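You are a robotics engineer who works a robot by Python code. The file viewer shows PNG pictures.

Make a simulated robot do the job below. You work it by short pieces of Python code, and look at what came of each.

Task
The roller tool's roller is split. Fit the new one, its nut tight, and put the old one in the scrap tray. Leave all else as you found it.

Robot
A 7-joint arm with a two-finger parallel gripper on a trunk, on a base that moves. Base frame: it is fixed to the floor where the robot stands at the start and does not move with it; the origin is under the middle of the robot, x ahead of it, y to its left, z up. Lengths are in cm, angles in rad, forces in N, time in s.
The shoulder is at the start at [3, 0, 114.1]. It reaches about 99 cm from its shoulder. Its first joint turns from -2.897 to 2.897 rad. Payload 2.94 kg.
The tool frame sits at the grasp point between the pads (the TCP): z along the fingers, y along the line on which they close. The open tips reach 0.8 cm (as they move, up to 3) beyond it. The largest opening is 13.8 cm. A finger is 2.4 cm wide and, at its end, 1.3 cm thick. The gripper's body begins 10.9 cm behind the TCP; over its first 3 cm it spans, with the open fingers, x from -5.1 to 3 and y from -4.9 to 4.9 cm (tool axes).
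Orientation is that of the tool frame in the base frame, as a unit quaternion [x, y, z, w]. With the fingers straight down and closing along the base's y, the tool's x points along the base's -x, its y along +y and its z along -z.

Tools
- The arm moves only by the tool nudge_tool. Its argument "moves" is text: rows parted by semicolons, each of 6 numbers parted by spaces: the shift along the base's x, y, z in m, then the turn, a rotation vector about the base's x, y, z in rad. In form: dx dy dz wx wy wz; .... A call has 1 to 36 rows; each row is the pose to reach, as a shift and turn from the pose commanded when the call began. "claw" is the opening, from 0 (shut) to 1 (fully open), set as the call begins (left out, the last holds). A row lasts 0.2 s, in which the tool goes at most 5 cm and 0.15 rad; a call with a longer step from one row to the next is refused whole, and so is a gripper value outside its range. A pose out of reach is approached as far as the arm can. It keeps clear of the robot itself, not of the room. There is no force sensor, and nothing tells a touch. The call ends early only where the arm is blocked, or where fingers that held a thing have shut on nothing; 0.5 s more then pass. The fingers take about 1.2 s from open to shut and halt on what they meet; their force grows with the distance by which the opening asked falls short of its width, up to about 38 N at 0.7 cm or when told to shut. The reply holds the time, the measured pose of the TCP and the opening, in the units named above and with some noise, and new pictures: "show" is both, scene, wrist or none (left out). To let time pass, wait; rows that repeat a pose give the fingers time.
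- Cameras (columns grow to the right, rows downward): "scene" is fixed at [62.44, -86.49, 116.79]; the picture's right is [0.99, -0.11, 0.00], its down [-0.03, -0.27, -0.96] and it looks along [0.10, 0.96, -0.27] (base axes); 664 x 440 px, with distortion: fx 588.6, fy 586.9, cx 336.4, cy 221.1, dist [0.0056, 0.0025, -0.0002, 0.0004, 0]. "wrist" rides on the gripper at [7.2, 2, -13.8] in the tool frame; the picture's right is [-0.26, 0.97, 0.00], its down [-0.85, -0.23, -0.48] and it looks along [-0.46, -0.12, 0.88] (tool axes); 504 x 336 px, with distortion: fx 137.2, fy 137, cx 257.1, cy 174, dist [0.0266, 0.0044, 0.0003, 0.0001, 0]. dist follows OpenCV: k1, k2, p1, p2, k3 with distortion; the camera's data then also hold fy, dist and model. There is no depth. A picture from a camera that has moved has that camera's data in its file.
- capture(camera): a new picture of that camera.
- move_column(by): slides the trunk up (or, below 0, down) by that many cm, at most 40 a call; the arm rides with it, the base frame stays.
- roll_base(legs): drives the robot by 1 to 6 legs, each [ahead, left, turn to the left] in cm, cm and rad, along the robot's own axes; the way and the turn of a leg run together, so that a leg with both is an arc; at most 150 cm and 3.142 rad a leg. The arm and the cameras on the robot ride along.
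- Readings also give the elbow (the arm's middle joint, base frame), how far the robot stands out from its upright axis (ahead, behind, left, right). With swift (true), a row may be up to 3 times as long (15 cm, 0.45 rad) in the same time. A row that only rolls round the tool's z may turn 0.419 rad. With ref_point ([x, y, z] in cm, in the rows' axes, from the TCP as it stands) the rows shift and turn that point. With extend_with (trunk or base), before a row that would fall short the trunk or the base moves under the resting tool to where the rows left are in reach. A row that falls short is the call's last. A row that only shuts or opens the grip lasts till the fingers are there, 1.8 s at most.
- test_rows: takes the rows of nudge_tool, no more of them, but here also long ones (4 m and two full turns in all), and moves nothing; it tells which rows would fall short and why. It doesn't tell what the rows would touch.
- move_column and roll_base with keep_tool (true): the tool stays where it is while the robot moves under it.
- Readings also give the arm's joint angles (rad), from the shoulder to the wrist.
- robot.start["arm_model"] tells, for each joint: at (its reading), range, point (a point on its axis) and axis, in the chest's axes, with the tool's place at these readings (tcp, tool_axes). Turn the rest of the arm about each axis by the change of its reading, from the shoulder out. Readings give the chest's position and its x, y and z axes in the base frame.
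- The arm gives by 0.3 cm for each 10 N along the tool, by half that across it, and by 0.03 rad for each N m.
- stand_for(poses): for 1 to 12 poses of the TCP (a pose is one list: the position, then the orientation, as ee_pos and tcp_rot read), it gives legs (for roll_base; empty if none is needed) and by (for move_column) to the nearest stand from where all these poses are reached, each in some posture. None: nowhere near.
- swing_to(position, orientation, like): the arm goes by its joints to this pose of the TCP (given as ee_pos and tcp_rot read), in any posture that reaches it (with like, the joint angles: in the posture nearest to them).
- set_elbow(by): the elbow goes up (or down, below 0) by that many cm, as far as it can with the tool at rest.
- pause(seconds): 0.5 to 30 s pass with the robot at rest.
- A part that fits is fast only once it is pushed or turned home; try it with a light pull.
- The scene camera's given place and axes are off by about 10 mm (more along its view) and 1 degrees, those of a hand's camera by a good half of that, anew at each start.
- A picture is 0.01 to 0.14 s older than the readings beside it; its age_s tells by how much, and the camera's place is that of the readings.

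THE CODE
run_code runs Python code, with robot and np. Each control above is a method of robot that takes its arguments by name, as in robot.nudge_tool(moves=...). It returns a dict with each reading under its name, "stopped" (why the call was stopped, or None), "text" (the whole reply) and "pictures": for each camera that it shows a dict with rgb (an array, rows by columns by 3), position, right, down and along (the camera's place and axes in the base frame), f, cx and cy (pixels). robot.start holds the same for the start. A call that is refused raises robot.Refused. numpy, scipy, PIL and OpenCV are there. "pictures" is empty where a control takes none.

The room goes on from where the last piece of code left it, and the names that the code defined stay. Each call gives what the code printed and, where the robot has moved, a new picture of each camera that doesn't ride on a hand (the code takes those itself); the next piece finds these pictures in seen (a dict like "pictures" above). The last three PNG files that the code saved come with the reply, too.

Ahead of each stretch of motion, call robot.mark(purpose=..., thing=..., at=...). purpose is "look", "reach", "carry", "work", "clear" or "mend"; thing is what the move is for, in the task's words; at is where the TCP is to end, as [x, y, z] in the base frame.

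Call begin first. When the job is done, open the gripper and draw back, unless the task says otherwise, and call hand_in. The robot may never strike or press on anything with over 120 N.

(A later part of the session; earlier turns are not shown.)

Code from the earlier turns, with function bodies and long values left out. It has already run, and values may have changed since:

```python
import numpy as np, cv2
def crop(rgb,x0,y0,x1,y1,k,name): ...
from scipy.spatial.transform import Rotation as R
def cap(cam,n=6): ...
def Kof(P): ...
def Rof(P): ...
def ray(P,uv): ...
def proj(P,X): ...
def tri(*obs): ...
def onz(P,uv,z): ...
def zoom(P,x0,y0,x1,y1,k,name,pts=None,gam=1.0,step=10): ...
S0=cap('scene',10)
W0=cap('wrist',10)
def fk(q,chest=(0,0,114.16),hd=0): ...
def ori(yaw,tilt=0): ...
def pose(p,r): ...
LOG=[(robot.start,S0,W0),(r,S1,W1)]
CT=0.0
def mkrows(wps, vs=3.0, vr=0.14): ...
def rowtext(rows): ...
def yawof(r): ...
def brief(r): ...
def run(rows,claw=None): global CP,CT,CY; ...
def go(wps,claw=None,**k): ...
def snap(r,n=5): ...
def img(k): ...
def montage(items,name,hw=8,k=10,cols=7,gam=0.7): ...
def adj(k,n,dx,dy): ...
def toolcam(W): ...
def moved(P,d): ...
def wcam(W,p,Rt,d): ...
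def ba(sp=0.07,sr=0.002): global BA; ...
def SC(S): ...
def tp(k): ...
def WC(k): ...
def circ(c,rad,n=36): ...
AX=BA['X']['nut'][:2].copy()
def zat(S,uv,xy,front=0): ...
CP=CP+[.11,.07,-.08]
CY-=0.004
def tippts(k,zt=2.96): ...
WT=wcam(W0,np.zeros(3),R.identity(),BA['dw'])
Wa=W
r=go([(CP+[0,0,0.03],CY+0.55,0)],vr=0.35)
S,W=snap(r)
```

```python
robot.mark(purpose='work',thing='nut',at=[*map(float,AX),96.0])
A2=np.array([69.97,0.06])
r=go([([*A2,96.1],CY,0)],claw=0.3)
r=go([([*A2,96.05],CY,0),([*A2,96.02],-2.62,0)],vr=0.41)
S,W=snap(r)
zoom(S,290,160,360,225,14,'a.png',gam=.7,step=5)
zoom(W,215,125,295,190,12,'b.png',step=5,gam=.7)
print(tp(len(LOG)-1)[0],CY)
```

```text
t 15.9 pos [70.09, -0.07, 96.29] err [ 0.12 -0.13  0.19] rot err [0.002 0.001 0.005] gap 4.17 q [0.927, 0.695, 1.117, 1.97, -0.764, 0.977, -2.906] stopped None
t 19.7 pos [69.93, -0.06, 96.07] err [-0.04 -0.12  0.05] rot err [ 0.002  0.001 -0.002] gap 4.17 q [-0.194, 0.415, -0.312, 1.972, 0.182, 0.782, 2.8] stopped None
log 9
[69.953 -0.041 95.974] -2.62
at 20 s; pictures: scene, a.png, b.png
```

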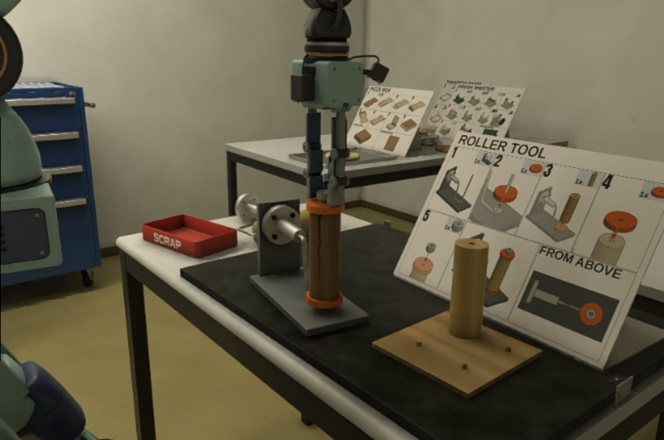

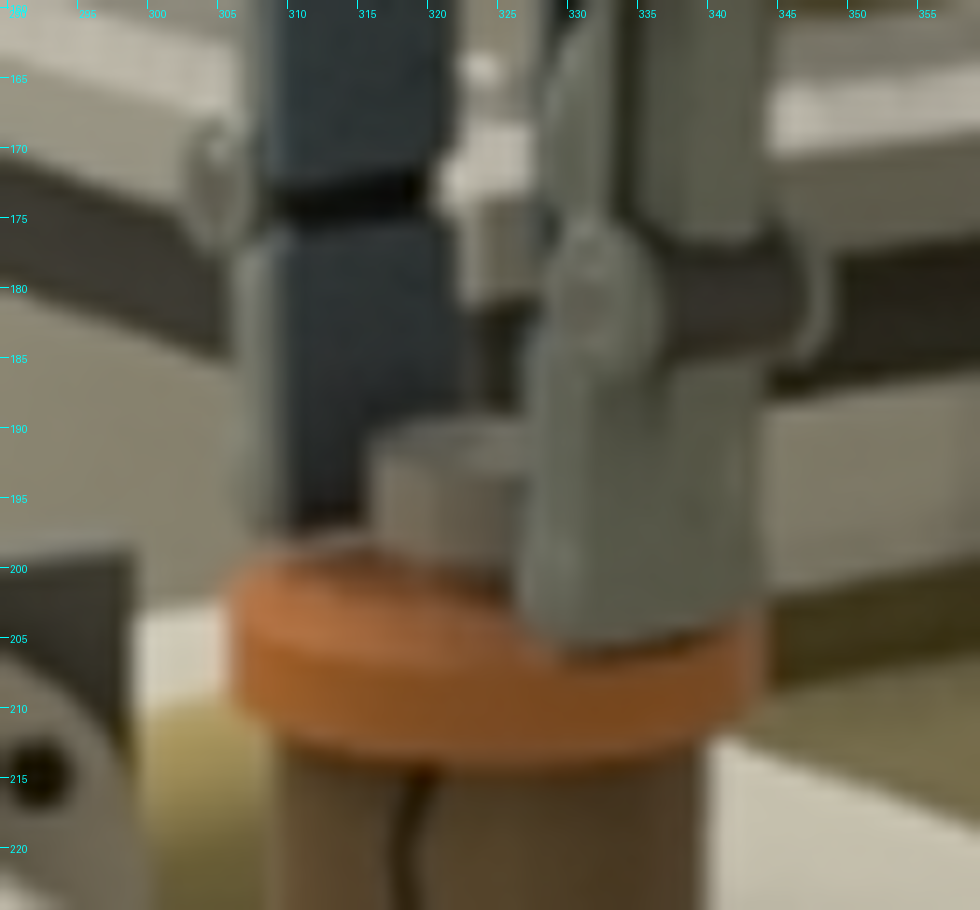

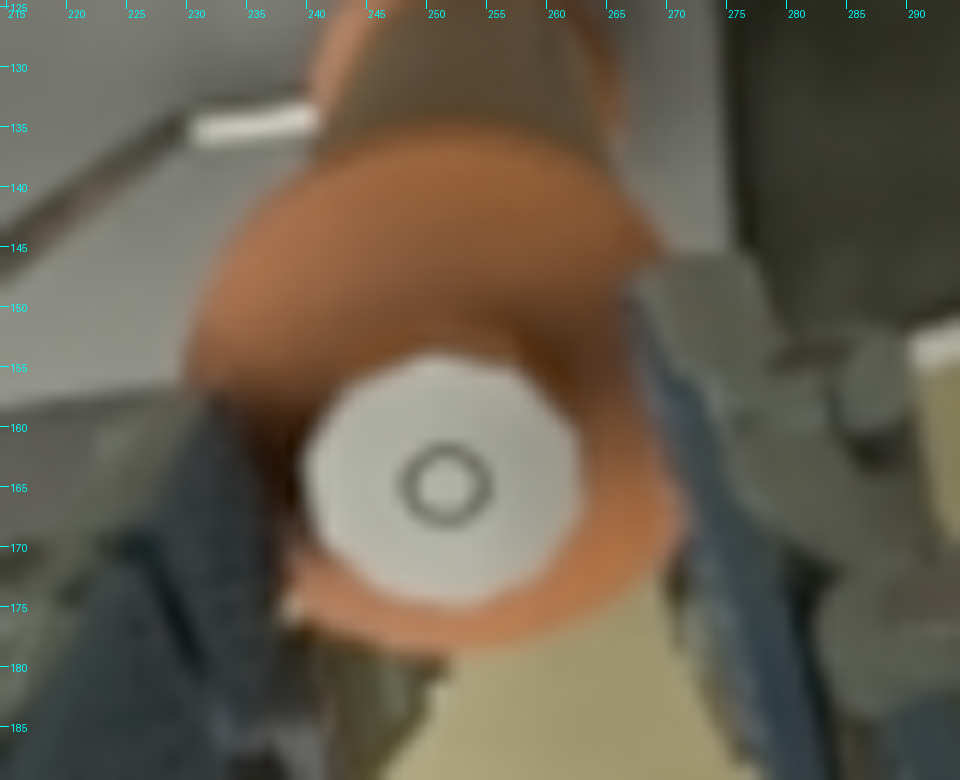

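```python
robot.mark(purpose='work',thing='nut',at=[*map(float,AX),96.5])
A2=np.array([69.98,0.09])
r=go([([*A2,96.1],-2.41,0)],claw=0,vr=0.4)
if r['finger_gap']>2.8: r=go([(CP,CY,0)],claw=0)
r=go([([*A2,96.5],-2.41+3.3,0)],vr=0.38)
S,W=snap(r)
zoom(S,290,160,360,225,14,'a.png',gam=.7,step=5)
zoom(W,215,125,295,190,12,'b.png',step=5,gam=.7)
print(tp(len(LOG)-1)[0],CY)
```

```text
t 20.5 pos [69.92, -0.07, 96.08] err [-0.06 -0.16 -0.02] rot err [-0.001  0.002  0.005] gap 2.52 q [-0.162, 0.412, -0.271, 1.97, 0.152, 0.782, 2.611] stopped None
t 22.8 pos [70.03, 0.06, 96.2] err [ 0.05 -0.03 -0.3 ] rot err [ 0.004 -0.     0.015] gap 2.52 q [0.426, 0.424, 0.431, 1.976, -0.241, 0.789, -0.36] stopped None
log 10
[70.066  0.095 96.03 ] 0.8899999999999997
at 23 s; pictures: scene, a.png, b.png
```

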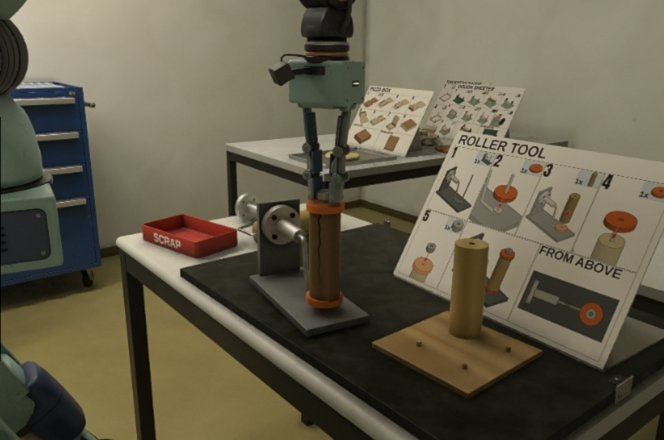

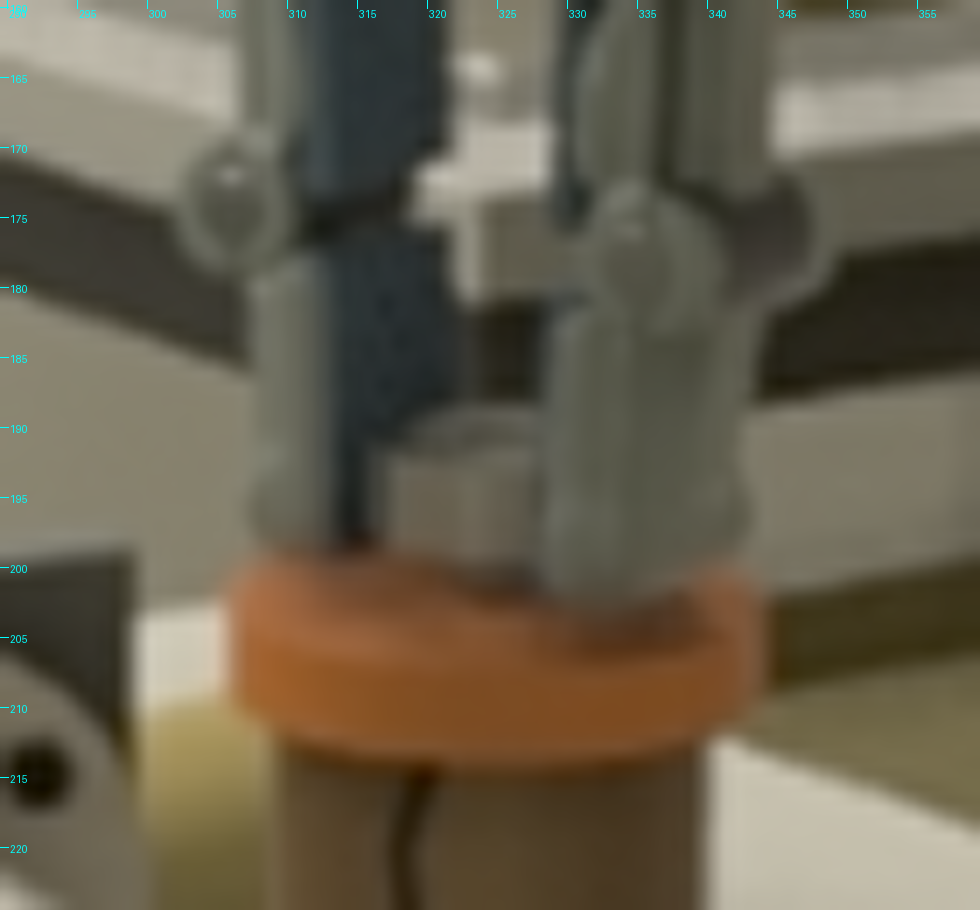

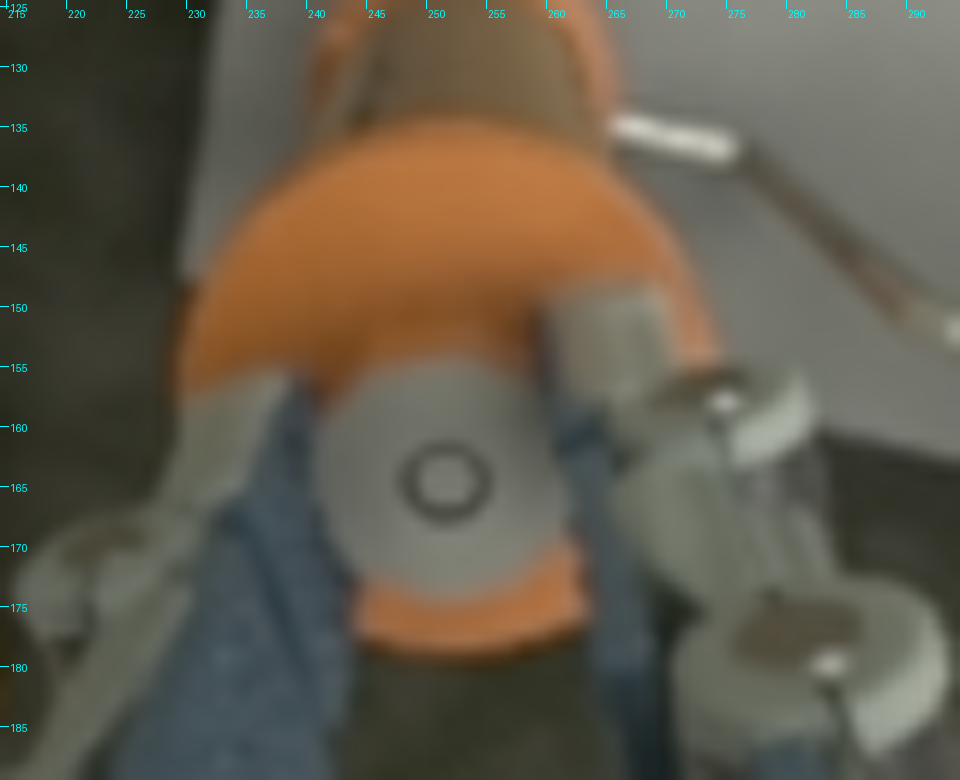

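```python
r=go([([*A2,96.58],3.9,0)],vr=0.38)
S,W=snap(r)
def look2(S,W):
    zoom(S,290,160,360,225,10,'a.png',gam=.7,step=5)
    zoom(W,215,125,295,190,10,'b.png',step=5,gam=.7)
    print(tp(len(LOG)-1)[0],CP,CY)
look2(S,W)
```

```text
t 24.7 pos [69.98, -0.09, 96.16] err [ 0.   -0.18 -0.42] rot err [-0.001  0.002  0.008] gap 2.52 q [0.934, 0.703, 1.136, 1.974, -0.78, 0.99, -2.918] stopped None
log 11
[70.016 -0.004 96.162] [69.98  0.09 96.58] 3.9
at 25 s; pictures: scene, a.png, b.png
```

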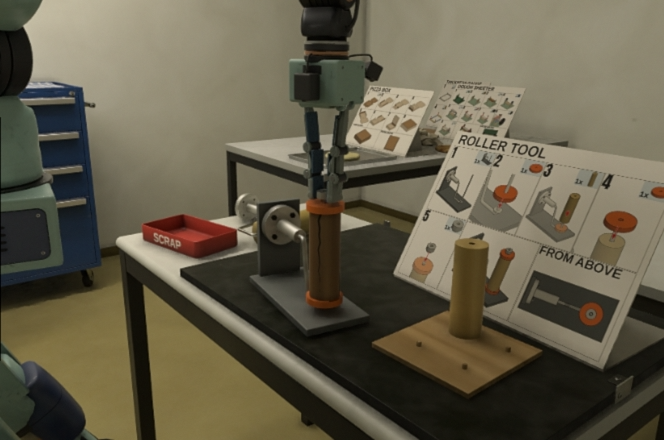

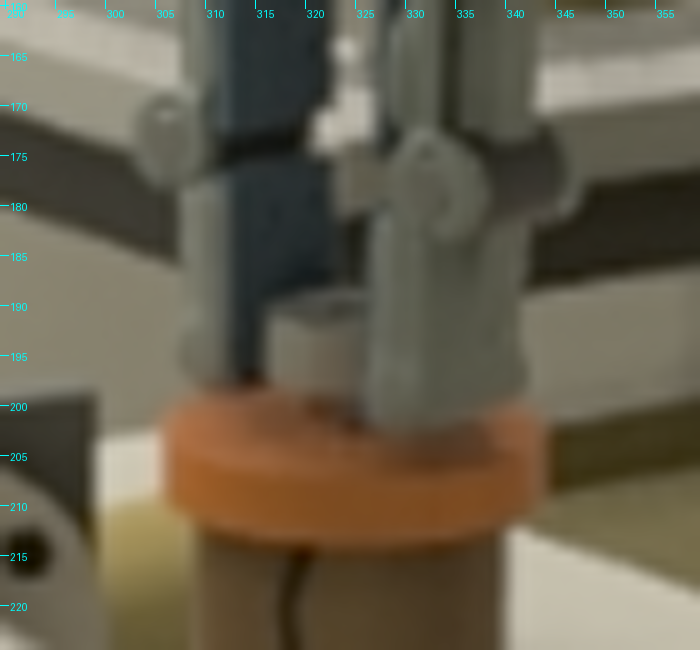

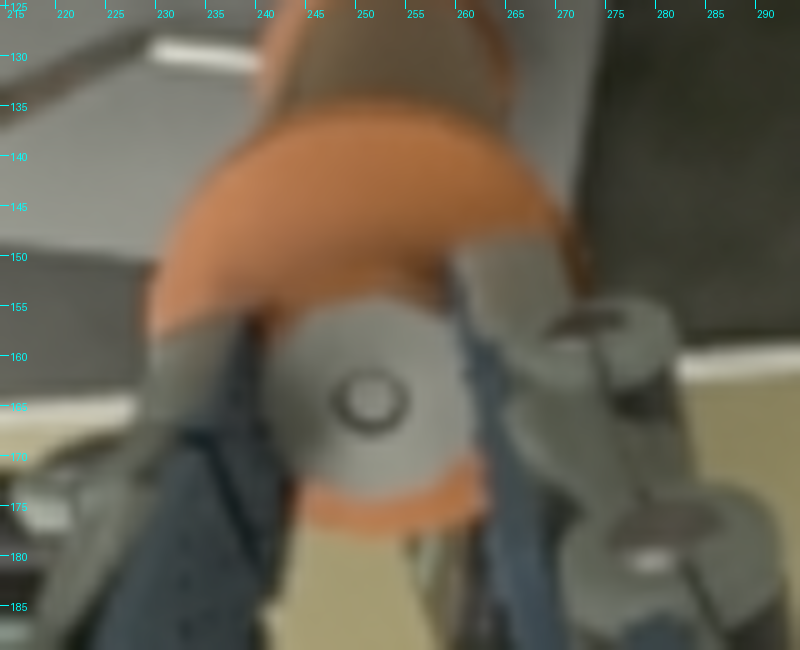

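```python
TURN=6.49+6.31
def unscrew_stroke(zg):
    global TURN
    robot.mark(purpose='work',thing='nut',at=[*map(float,AX),zg+.5])
    go([([*A2,zg],CY,0)],claw=0.3)
    r=go([([*A2,zg],CY-2*np.pi,0)],vr=0.41); snap(r,3)
    r=go([([*A2,zg],CY,0)],claw=0)
    for dy,dz in [(3.3,.42),(2*np.pi-3.3,.48)]:
        r=go([([*A2,zg+dz],CY+dy,0)],vr=0.38);TURN+=dy
        S,W=snap(r); e=tp(len(LOG)-1)[0][2]-CP[2]; print('turns',TURN/2/np.pi,'z err',e)
        if e>-0.18 or r['stopped']: break
    look2(S,W); return e
unscrew_stroke(96.22)
```

```text
t 25.7 pos [70.0, 0.04, 96.26] err [ 0.02 -0.05  0.04] rot err [-0.001  0.002  0.006] gap 4.16 q [0.932, 0.705, 1.136, 1.969, -0.778, 0.993, -2.918] stopped None
t 29.4 pos [69.92, 0.07, 96.28] err [-0.06 -0.02  0.06] rot err [ 0.003  0.003 -0.   ] gap 4.22 q [-0.162, 0.405, -0.272, 1.97, 0.155, 0.787, 2.588] stopped None
log 12
t 30.7 pos [69.93, -0.15, 96.32] err [-0.05 -0.24  0.1 ] rot err [ 0.002  0.001 -0.   ] gap 2.53 q [-0.162, 0.405, -0.272, 1.97, 0.152, 0.785, 2.59] stopped None
t 32.9 pos [69.99, 0.1, 96.27] err [ 0.01  0.01 -0.37] rot err [-0.002 -0.001  0.001] gap 2.53 q [0.442, 0.424, 0.454, 1.974, -0.258, 0.798, -0.354] stopped None
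log 13
turns 2.5623945837795152 z err -0.3016269211829865
t 35.0 pos [69.83, -0.07, 96.43] err [-0.15 -0.16 -0.27] rot err [ 0.001 -0.002  0.004] gap 2.53 q [0.948, 0.707, 1.154, 1.976, -0.787, 0.997, -2.909] stopped None
log 14
turns 3.0371832715762603 z err -0.3678515064669483
[70.025  0.033 96.332] [69.98  0.09 96.7 ] 3.9
at 35 s; pictures: scene, a.png, b.png
```

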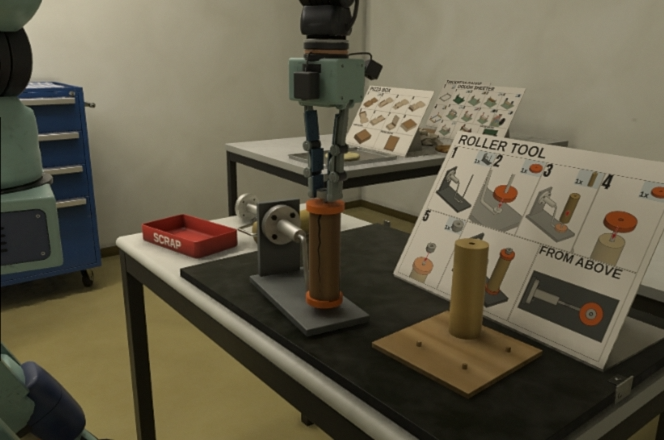

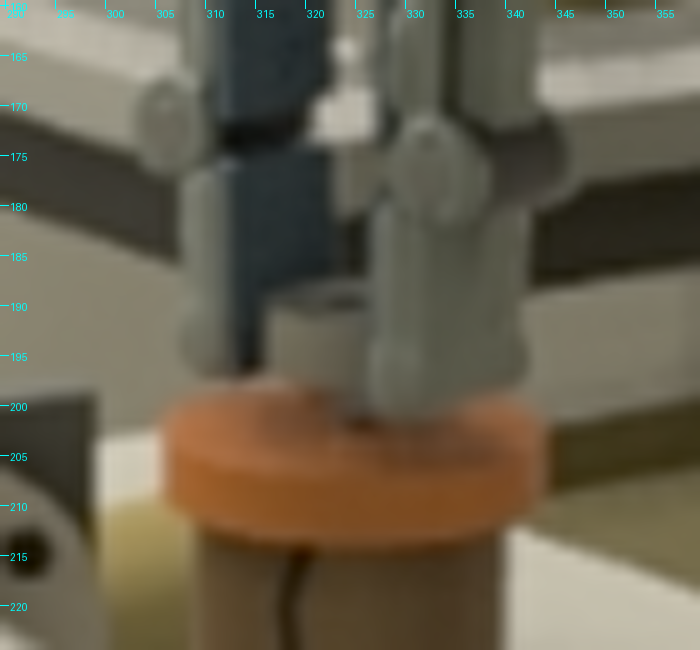

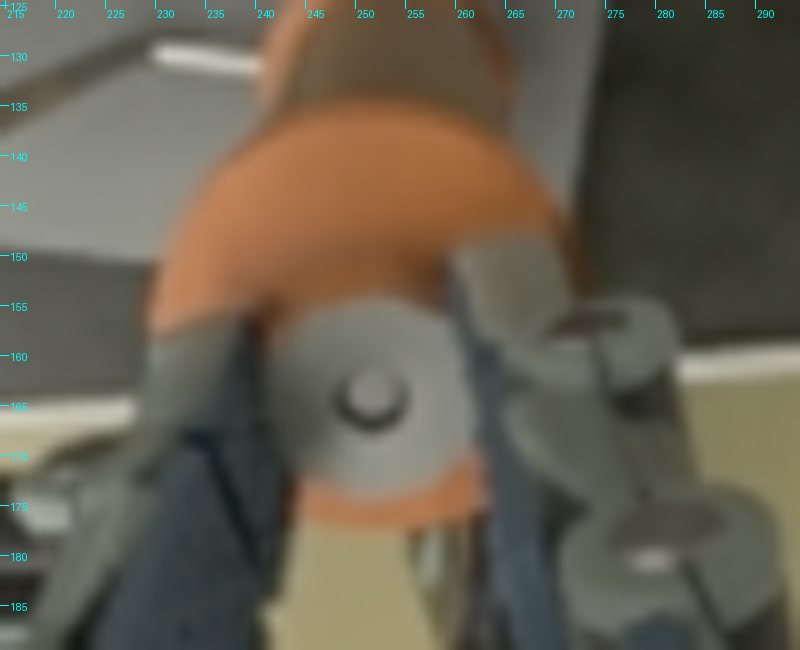

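```python
montage([(LOG[k][1],str(k),(322,195)) for k in (3,4,9,12,8,11,14)],'a.png',hw=12,k=12,cols=4)
for k in (4,9,12,8,11,14):
    print(k,LOG[k][1]['rgbf'][185:204,318:321].mean((1,2)).round())
```

```text
4 [23. 22. 20. 19. 18. 25. 43. 49. 52. 62. 66. 66. 66. 67. 67. 59. 47. 50.
 61.]
9 [22. 20. 18. 17. 22. 43. 53. 56. 66. 70. 70. 69. 69. 68. 60. 46. 45. 49.
 61.]
12 [27. 27. 25. 29. 54. 73. 74. 72. 69. 68. 67. 66. 66. 61. 49. 43. 43. 47.
 55.]
8 [19. 18. 16. 16. 16. 20. 22. 38. 73. 82. 81. 79. 77. 76. 67. 50. 45. 46.
 54.]
11 [17. 15. 13. 13. 26. 40. 46. 66. 75. 73. 73. 72. 71. 68. 57. 48. 45. 47.
 51.]
14 [18. 17. 17. 25. 35. 39. 55. 69. 70. 68. 67. 66. 66. 67. 58. 50. 48. 49.
 52.]
at 35 s; pictures: a.png
```

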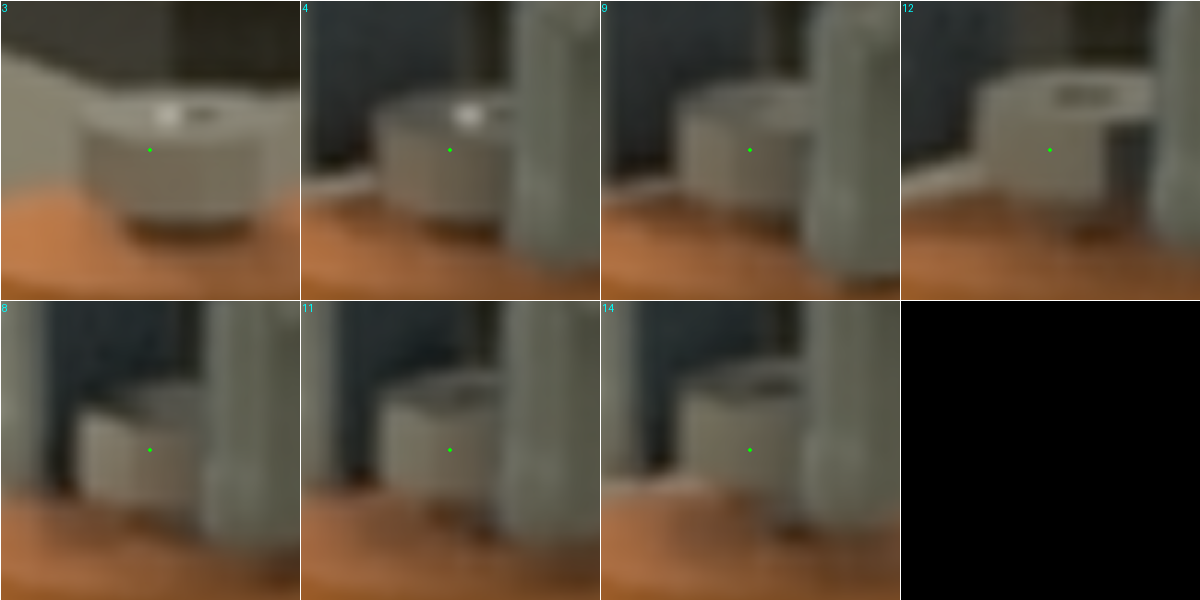

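```python
unscrew_stroke(96.33)
```

```text
t 35.8 pos [69.99, 0.02, 96.52] err [ 0.01 -0.07  0.19] rot err [ 0.003 -0.003  0.006] gap 4.1 q [0.942, 0.709, 1.154, 1.97, -0.785, 1.0, -2.909] stopped None
t 39.4 pos [69.89, -0.12, 96.42] err [-0.09 -0.21  0.09] rot err [0.002 0.005 0.001] gap 4.1 q [-0.138, 0.4, -0.244, 1.969, 0.138, 0.791, 2.599] stopped None
log 15
t 40.1 pos [69.9, -0.12, 96.43] err [-0.08 -0.21  0.1 ] rot err [ 0.002 -0.006  0.001] gap 2.54 q [-0.141, 0.394, -0.244, 1.977, 0.133, 0.78, 2.604] stopped None
t 42.4 pos [70.04, 0.06, 96.48] err [ 0.06 -0.03 -0.27] rot err [ 0.003 -0.001  0.008] gap 2.54 q [0.459, 0.426, 0.475, 1.972, -0.265, 0.803, -0.358] stopped None
log 16
turns 3.5623945837795152 z err -0.3217113217920371
t 44.3 pos [69.94, -0.01, 96.55] err [-0.04 -0.1  -0.26] rot err [-0.002 -0.005  0.004] gap 2.54 q [0.948, 0.707, 1.161, 1.976, -0.791, 1.004, -2.904] stopped None
log 17
turns 4.037183271576261 z err -0.2692314299373493
[69.935  0.018 96.541] [69.98  0.09 96.81] 3.9
at 44 s; pictures: scene, a.png, b.png
```

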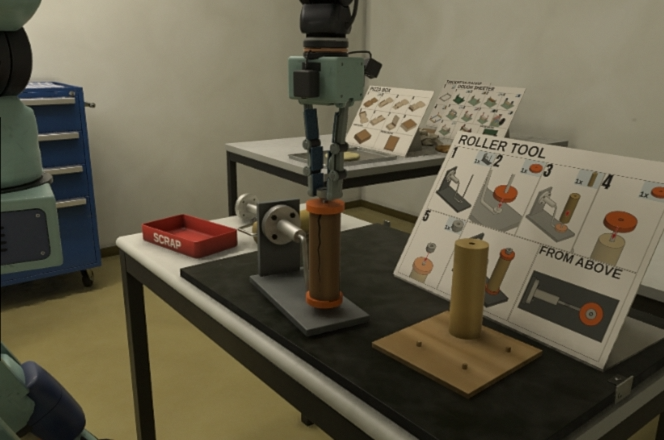

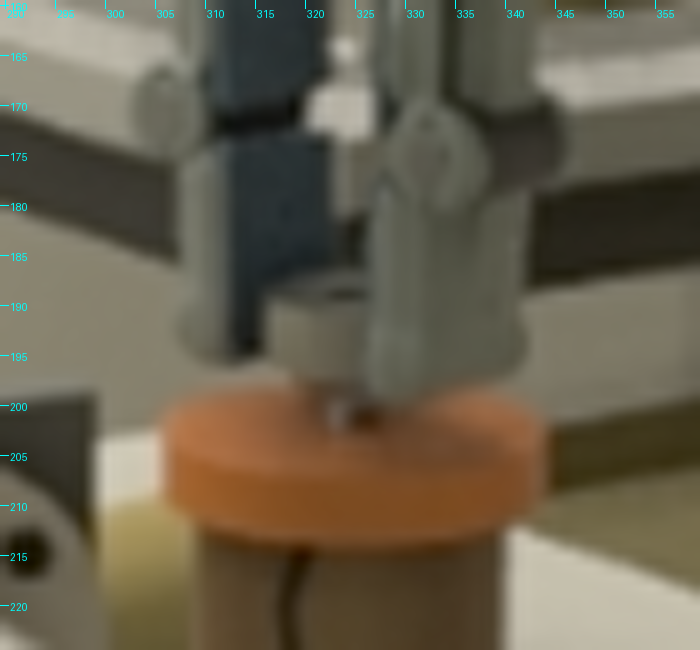

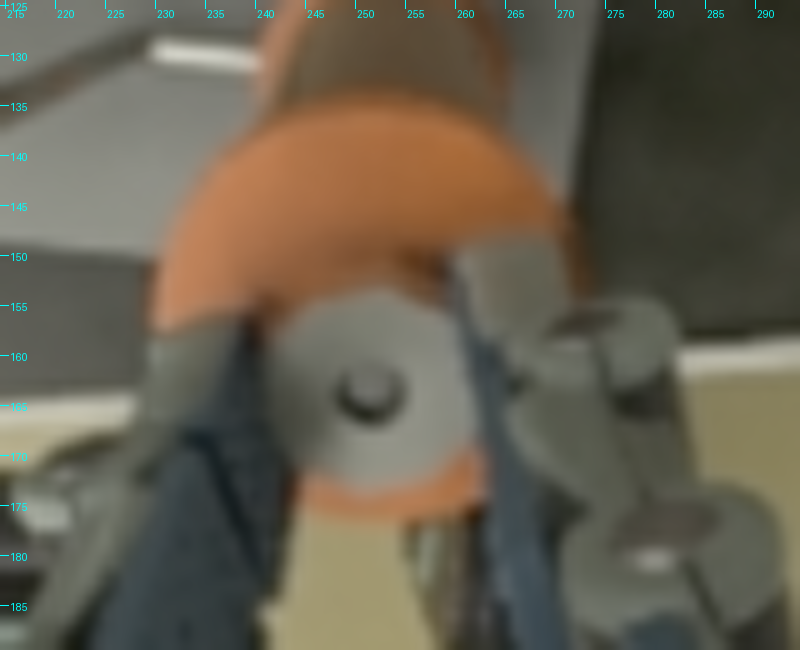

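```python
A2=np.array([70.0,0.12])
unscrew_stroke(96.40)
```

```text
t 45.3 pos [69.77, 0.06, 96.49] err [-0.23 -0.06  0.09] rot err [-0.002 -0.005  0.006] gap 4.13 q [0.942, 0.709, 1.157, 1.976, -0.792, 1.0, -2.901] stopped None
t 49.0 pos [69.87, -0.01, 96.49] err [-0.13 -0.13  0.09] rot err [0.002 0.001 0.004] gap 4.13 q [-0.113, 0.396, -0.213, 1.974, 0.12, 0.782, 2.615] stopped None
log 18
t 49.7 pos [69.89, -0.02, 96.29] err [-0.11 -0.14 -0.11] rot err [ 0.004 -0.    -0.   ] gap 2.54 q [-0.113, 0.396, -0.215, 1.974, 0.12, 0.782, 2.616] stopped None
t 52.1 pos [69.79, 0.09, 96.97] err [-0.21 -0.03  0.15] rot err [ 0.001 -0.002  0.008] gap 2.54 q [0.482, 0.421, 0.499, 1.969, -0.271, 0.815, -0.353] stopped None
log 19
turns 4.562394583779515 z err 0.10409954725737691
[69.874  0.026 96.924] [70.    0.12 96.82] 0.9168146928204135
at 52 s; pictures: scene, a.png, b.png
```

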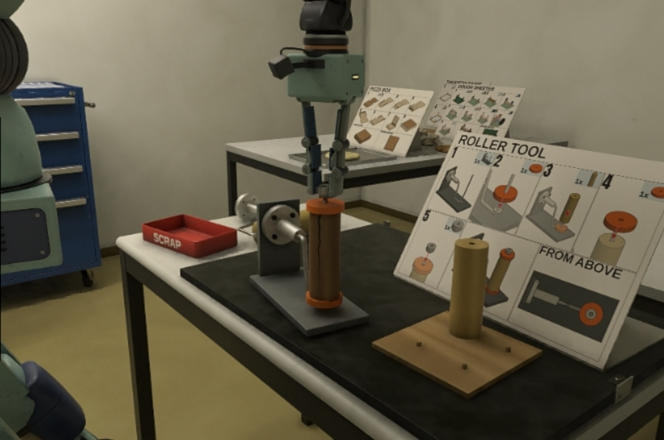

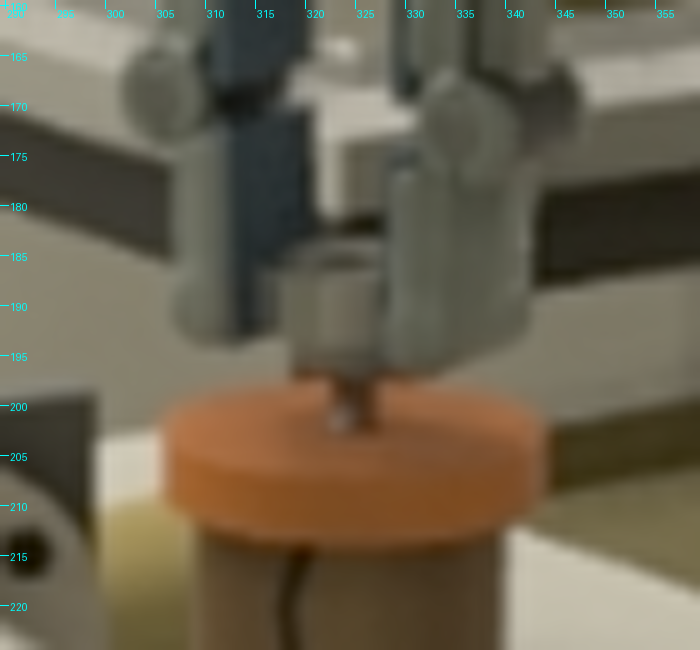

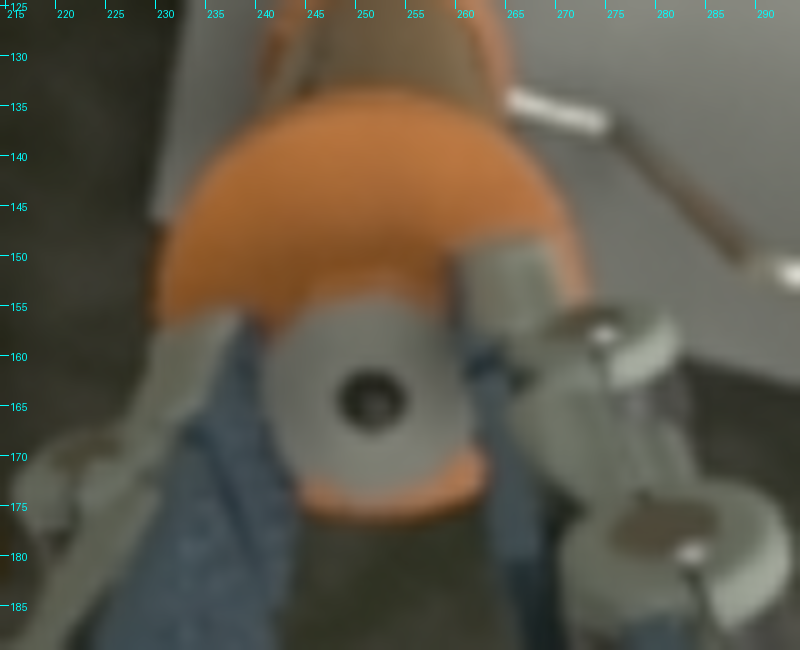

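```python
print('mat z',zat(S0,(307,336.3),BA['X']['sF'][:2]),zat(S0,(468,398.3),BA['X']['bF'][:2]))
def flowrows(wps,blend=4.0,vs=4.0,vr=0.14,acc=1.3,v0=0.7,v1=0.5):
    k=vs/vr
    P=[np.r_[CP,CY*k,CT*k]]+[np.r_[w[0],w[1]*k,w[2]*k] for w in wps]
    pts=[P[0]]
    for i in range(1,len(P)-1):
        a,b=P[i-1]-P[i],P[i+1]-P[i];bl=wps[i-1][3] if len(wps[i-1])>3 else blend
        la,lb=np.linalg.norm(a),np.linalg.norm(b)
        A=P[i]+a*min(bl/la,.5);B=P[i]+b*min(bl/lb,.5)
        pts+=[(1-s)**2*A+2*s*(1-s)*P[i]+s*s*B for s in np.linspace(0,1,12)]
    pts=np.array(pts+[P[-1]]);s=np.r_[0,np.cumsum(np.linalg.norm(np.diff(pts,axis=0),axis=1))]
    ss=np.linspace(0,s[-1],600);v=np.minimum(vs,np.minimum(np.sqrt(v0**2+2*acc*ss),np.sqrt(v1**2+2*acc*(s[-1]-ss))))
    t=np.r_[0,np.cumsum(np.diff(ss)/((v[1:]+v[:-1])/2))];n=int(np.ceil(t[-1]))
    sr=np.interp(np.arange(1,n+1)*t[-1]/n,t,ss);Q=np.array([np.interp(sr,s,pts[:,j]) for j in range(5)]).T
    return [(q[:3],q[3]/k,q[4]/k) for q in Q]
def flow(wps,claw=None,**k): return run(flowrows(wps,**k),claw)
NP_=np.array([83.6,-15.8])
rows=flowrows([([70.03,.14,100.5],CY,0,2),([81.5,-14,95],1.55,0,7),([*NP_,84],1.9,0),([*NP_,78.2],1.9,0)],acc=1.0)
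for q in rows: print(q)
print(robot.test_rows(moves=rowtext(rows))['text'])
robot.mark(purpose='carry',thing='nut',at=[83.6,-15.8,77.5])
r=run(rows)
S,W=snap(r)
zoom(S,390,310,480,380,10,'a.png',gam=.7,step=5,pts=proj(SC(S),circ([*NP_,74.26],.85,16)))
zoom(W,190,100,320,220,7,'b.png',step=10,gam=.8)
```

```text
mat z [66.829 -6.699 73.833] [ 85.65  -24.105  73.625]
(array([70.009,  0.126, 97.93 ]), np.float64(0.9168146928204135), np.float64(0.0))
(array([70.196, -0.074, 99.841]), np.float64(0.9262472476445494), np.float64(0.0))
(array([71.447, -1.606, 99.821]), np.float64(0.995022206772509), np.float64(0.0))
(array([73.054, -3.588, 99.05 ]), np.float64(1.083741979005777), np.float64(0.0))
(array([74.708, -5.626, 98.257]), np.float64(1.1750333808375297), np.float64(0.0))
(array([76.361, -7.665, 97.464]), np.float64(1.2663247826692827), np.float64(0.0))
(array([78.015, -9.704, 96.671]), np.float64(1.3576161845010373), np.float64(0.0))
(array([ 79.608, -11.652,  95.704]), np.float64(1.4503347427362245), np.float64(0.0))
(array([ 80.948, -13.23 ,  94.129]), np.float64(1.5461281147861194), np.float64(0.0))
(array([ 81.944, -14.323,  91.953]), np.float64(1.640888137634631), np.float64(0.0))
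(array([ 82.584, -14.929,  89.321]), np.float64(1.7306825144562448), np.float64(0.0))
(array([ 83.108, -15.378,  86.561]), np.float64(1.8180130466642075), np.float64(0.0))
(array([ 83.498, -15.712,  83.581]), np.float64(1.8829274976571009), np.float64(0.0))
(array([ 83.6  , -15.8  ,  80.937]), np.float64(1.9), np.float64(0.0))
(array([ 83.6  , -15.8  ,  79.121]), np.float64(1.9), np.float64(0.0))
(array([ 83.6, -15.8,  78.2]), np.float64(1.9), np.float64(0.0))
every row is in reach
t 55.8 pos [83.51, -15.97, 78.23] err [-0.09 -0.17  0.03] rot err [-0.002  0.001  0.003] gap 2.54 q [0.747, 1.038, 0.471, 1.536, -0.635, 0.728, -1.491] stopped None
log 20
at 56 s; pictures: scene, a.png, b.png
```

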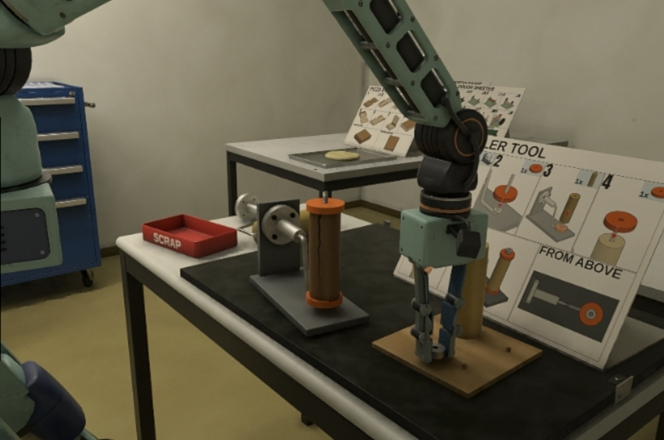

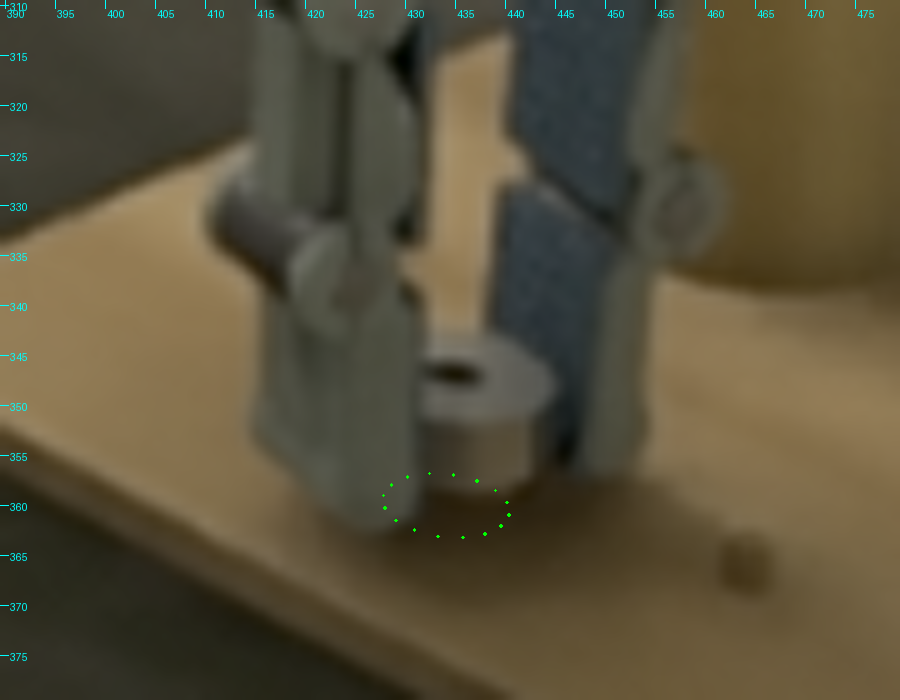

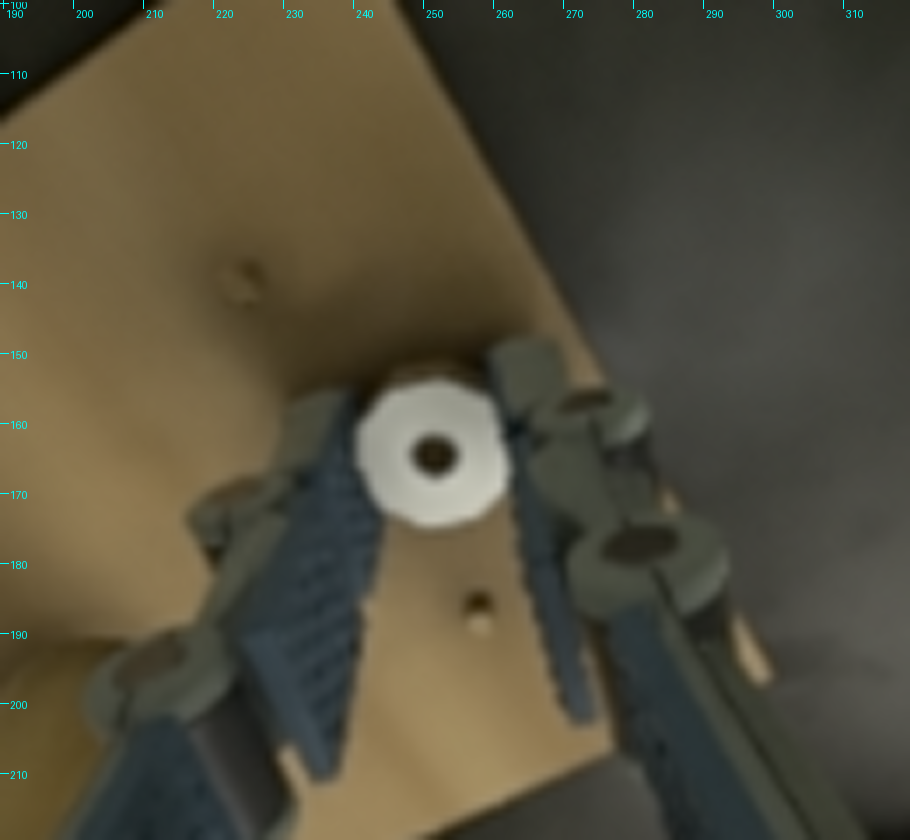

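```python
p,_=tp(20); zt_=zat(S,(435,346.8),p[:2]); print(p,zt_,onz(WT,(251.6,164.4),1.76))
dz=zt_[2]-75.78; print(dz); assert 0.3<dz<1.1
r=go([(CP-[0,0,dz],CY,0,0.4)])
snap(r,3); NUTCMD=CP.copy()
robot.mark(purpose='clear',thing='nut',at=[83.6,-15.8,84])
r=go([(CP,CY,0)],claw=0.32)
S,W=snap(r,4)
zoom(W,190,100,320,220,6,'c.png',step=10,gam=.8)
robot.mark(purpose='reach',thing='upper cap of the roller tool',at=[70,0.1,94.6])
r=flow([([*NP_,84],1.9,0),([81,-13.5,100],1.9,0,6),([70.05,.18,103],1.97,0),([70.05,.18,99],1.97,0)],claw=0.56)
S,W=snap(r)
zoom(S,290,160,360,225,12,'a.png',gam=.7,step=5)
zoom(W,215,115,295,190,12,'b.png',step=5,pts=proj(WC(-1),np.vstack([circ([*AX,92.6],2.92),[[*AX,94.17]]])))
```

```text
[ 83.517 -15.938  78.211] [ 83.558 -15.951  76.362] [ 0.033 -0.003  1.76 ]
0.5824171378930743
t 56.4 pos [83.47, -15.82, 77.75] err [-0.13  -0.02   0.132] rot err [-0.002  0.001  0.003] gap 2.54 q [0.744, 1.047, 0.468, 1.532, -0.637, 0.721, -1.489] stopped None
log 21
t 57.2 pos [83.47, -15.82, 77.75] err [-0.13  -0.02   0.132] rot err [-0.002  0.001  0.003] gap 4.39 q [0.744, 1.047, 0.468, 1.532, -0.637, 0.721, -1.489] stopped None
log 22
t 60.2 pos [69.96, 0.14, 99.0] err [-0.09 -0.04  0.  ] rot err [-0.001 -0.002  0.005] gap 7.68 q [0.675, 0.447, 0.75, 1.943, -0.389, 0.899, -1.297] stopped None
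log 23
at 60 s; pictures: scene, c.png, a.png, b.png
```

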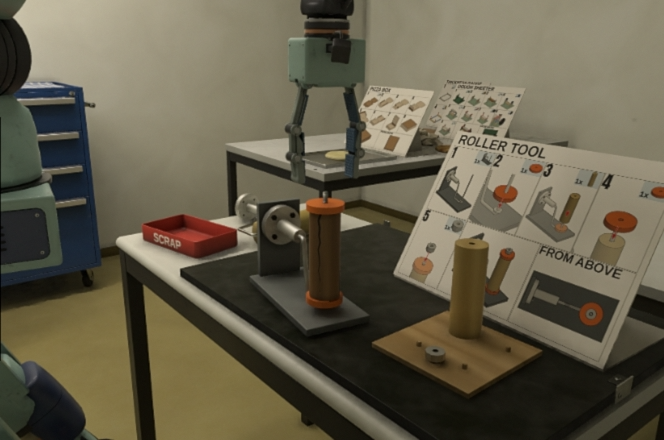

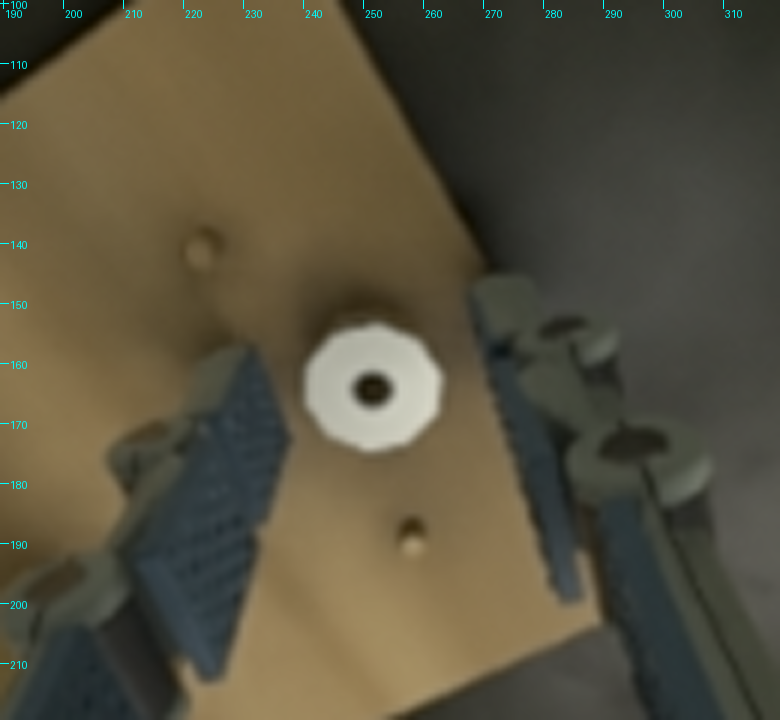

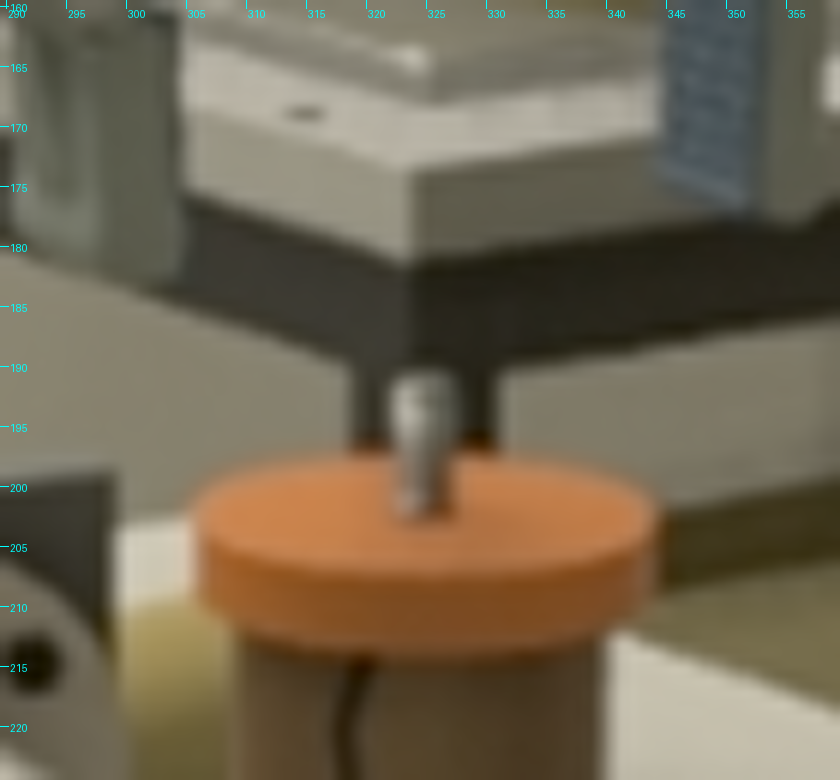

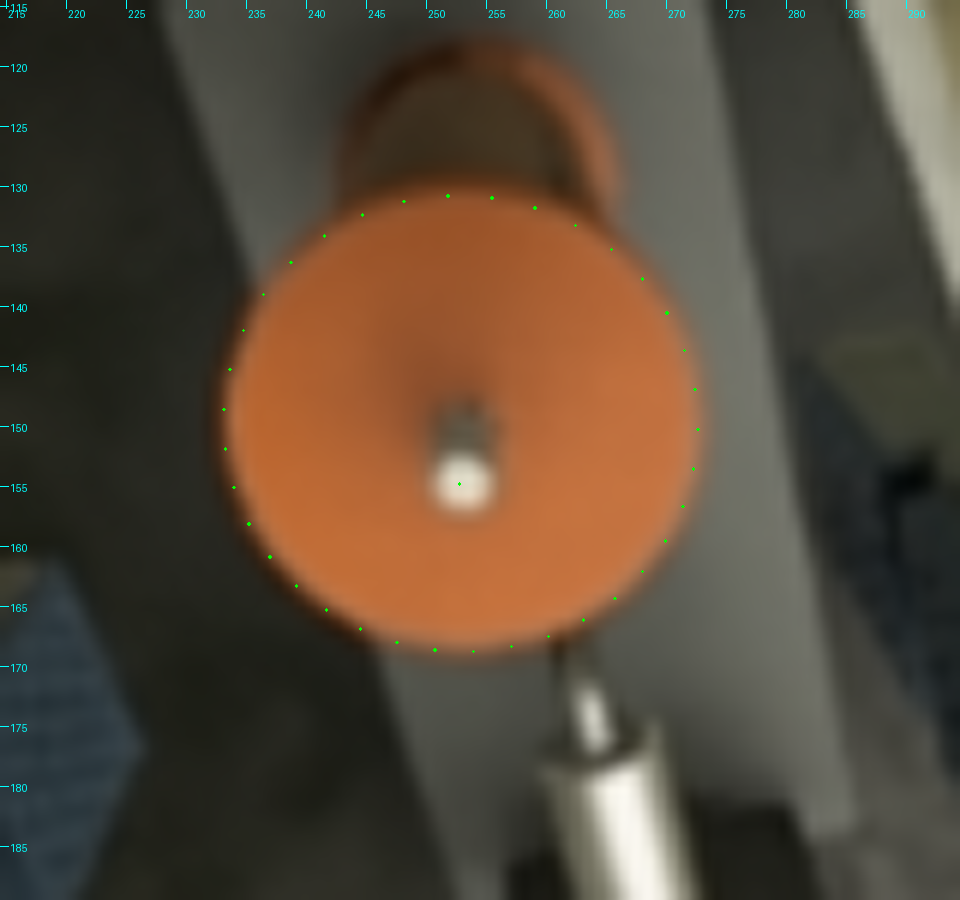

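```python
A3=np.array([70.03,.16])
r=go([([*A3,96,],1.97,0,1.6),([*A3,94.58],1.97,0,0.8)])
snap(r,4)
r=go([(CP,CY,0)],claw=0)
S,W=snap(r,4)
zoom(S,290,160,360,225,10,'c.png',gam=.7,step=5)
robot.mark(purpose='work',thing='upper cap of the roller tool',at=[70,0.1,98.2])
r=go([([*A3,95.5],CY,0,0.35)])
S,W=snap(r)
look2(S,W)
```

```text
t 61.4 pos [69.92, 0.21, 94.64] err [-0.11  0.05  0.06] rot err [-0.001 -0.002  0.005] gap 7.68 q [0.628, 0.518, 0.693, 1.983, -0.461, 0.798, -1.241] stopped None
log 24
t 62.6 pos [69.91, 0.2, 94.63] err [-0.12  0.04  0.05] rot err [-0.001 -0.002  0.005] gap 5.77 q [0.628, 0.518, 0.693, 1.984, -0.461, 0.798, -1.241] stopped None
log 25
t 63.5 pos [69.98, 0.06, 95.56] err [-0.05 -0.1   0.06] rot err [-0.001 -0.002  0.005] gap 5.77 q [0.639, 0.501, 0.705, 1.979, -0.443, 0.817, -1.255] stopped None
log 26
[70.015  0.074 95.544] [70.03  0.16 95.5 ] 1.97
at 64 s; pictures: scene, c.png, a.png, b.png
```

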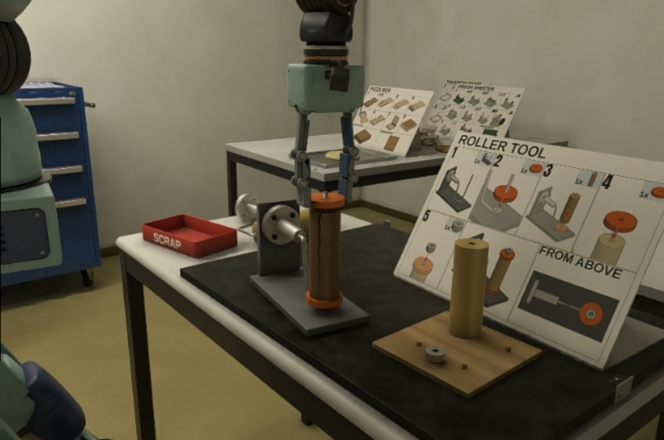

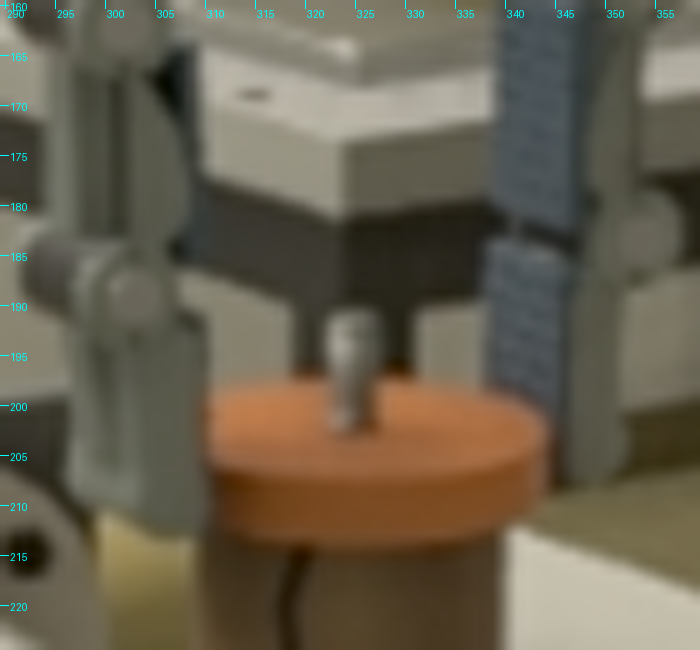

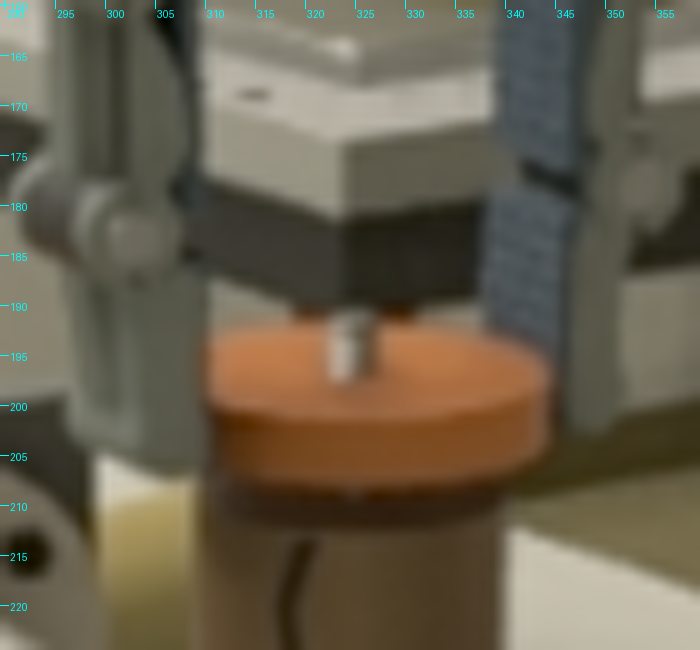

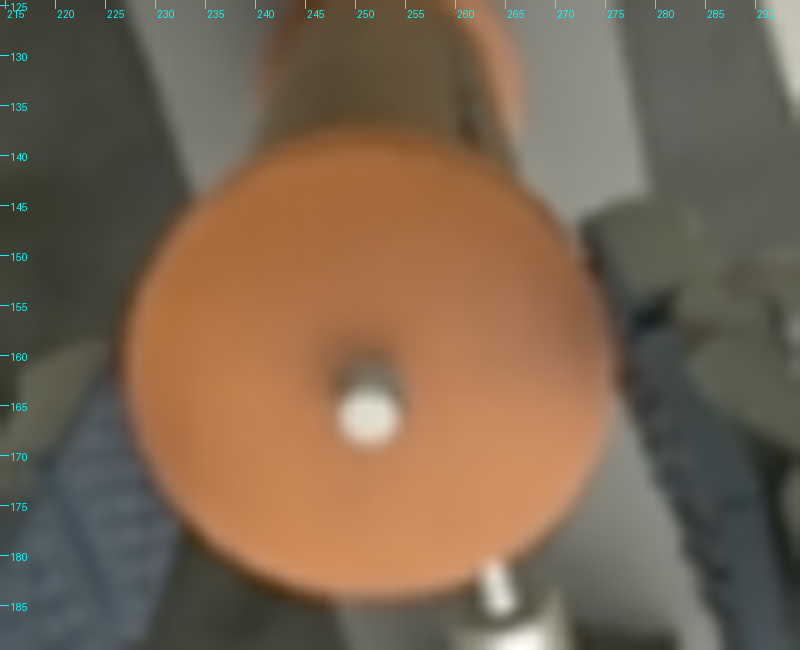

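```python
CAPP=np.array([81.2,5.0])
robot.mark(purpose='carry',thing='upper cap of the roller tool',at=[81.2,5,76.7])
r=go([([*A3,98.0],CY,0,1.0)])
S,W=snap(r)
zoom(W,215,125,295,190,10,'c.png',step=5,gam=.8)
r=flow([([*A3,100],1.97,0,1.5),([*CAPP,99],1.97,0,5),([*CAPP,77.4],1.97,0)],acc=1.0)
S,W=snap(r)
zoom(S,345,270,435,340,10,'a.png',gam=.6,step=5,pts=proj(SC(S),circ([*CAPP,73.7],2.92)))
zoom(W,190,100,320,220,7,'b.png',step=10,gam=.8)
```

```text
t 64.5 pos [70.02, -0.01, 98.08] err [-0.01 -0.17  0.08] rot err [-0.001 -0.002  0.002] gap 5.77 q [0.665, 0.456, 0.735, 1.96, -0.398, 0.871, -1.292] stopped None
log 27
t 67.2 pos [81.21, 5.01, 77.5] err [0.01 0.01 0.1 ] rot err [-0.001 -0.002  0.005] gap 5.77 q [0.37, 1.077, 0.49, 1.484, -0.66, 0.745, -1.178] stopped None
log 28
at 67 s; pictures: scene, c.png, a.png, b.png
```

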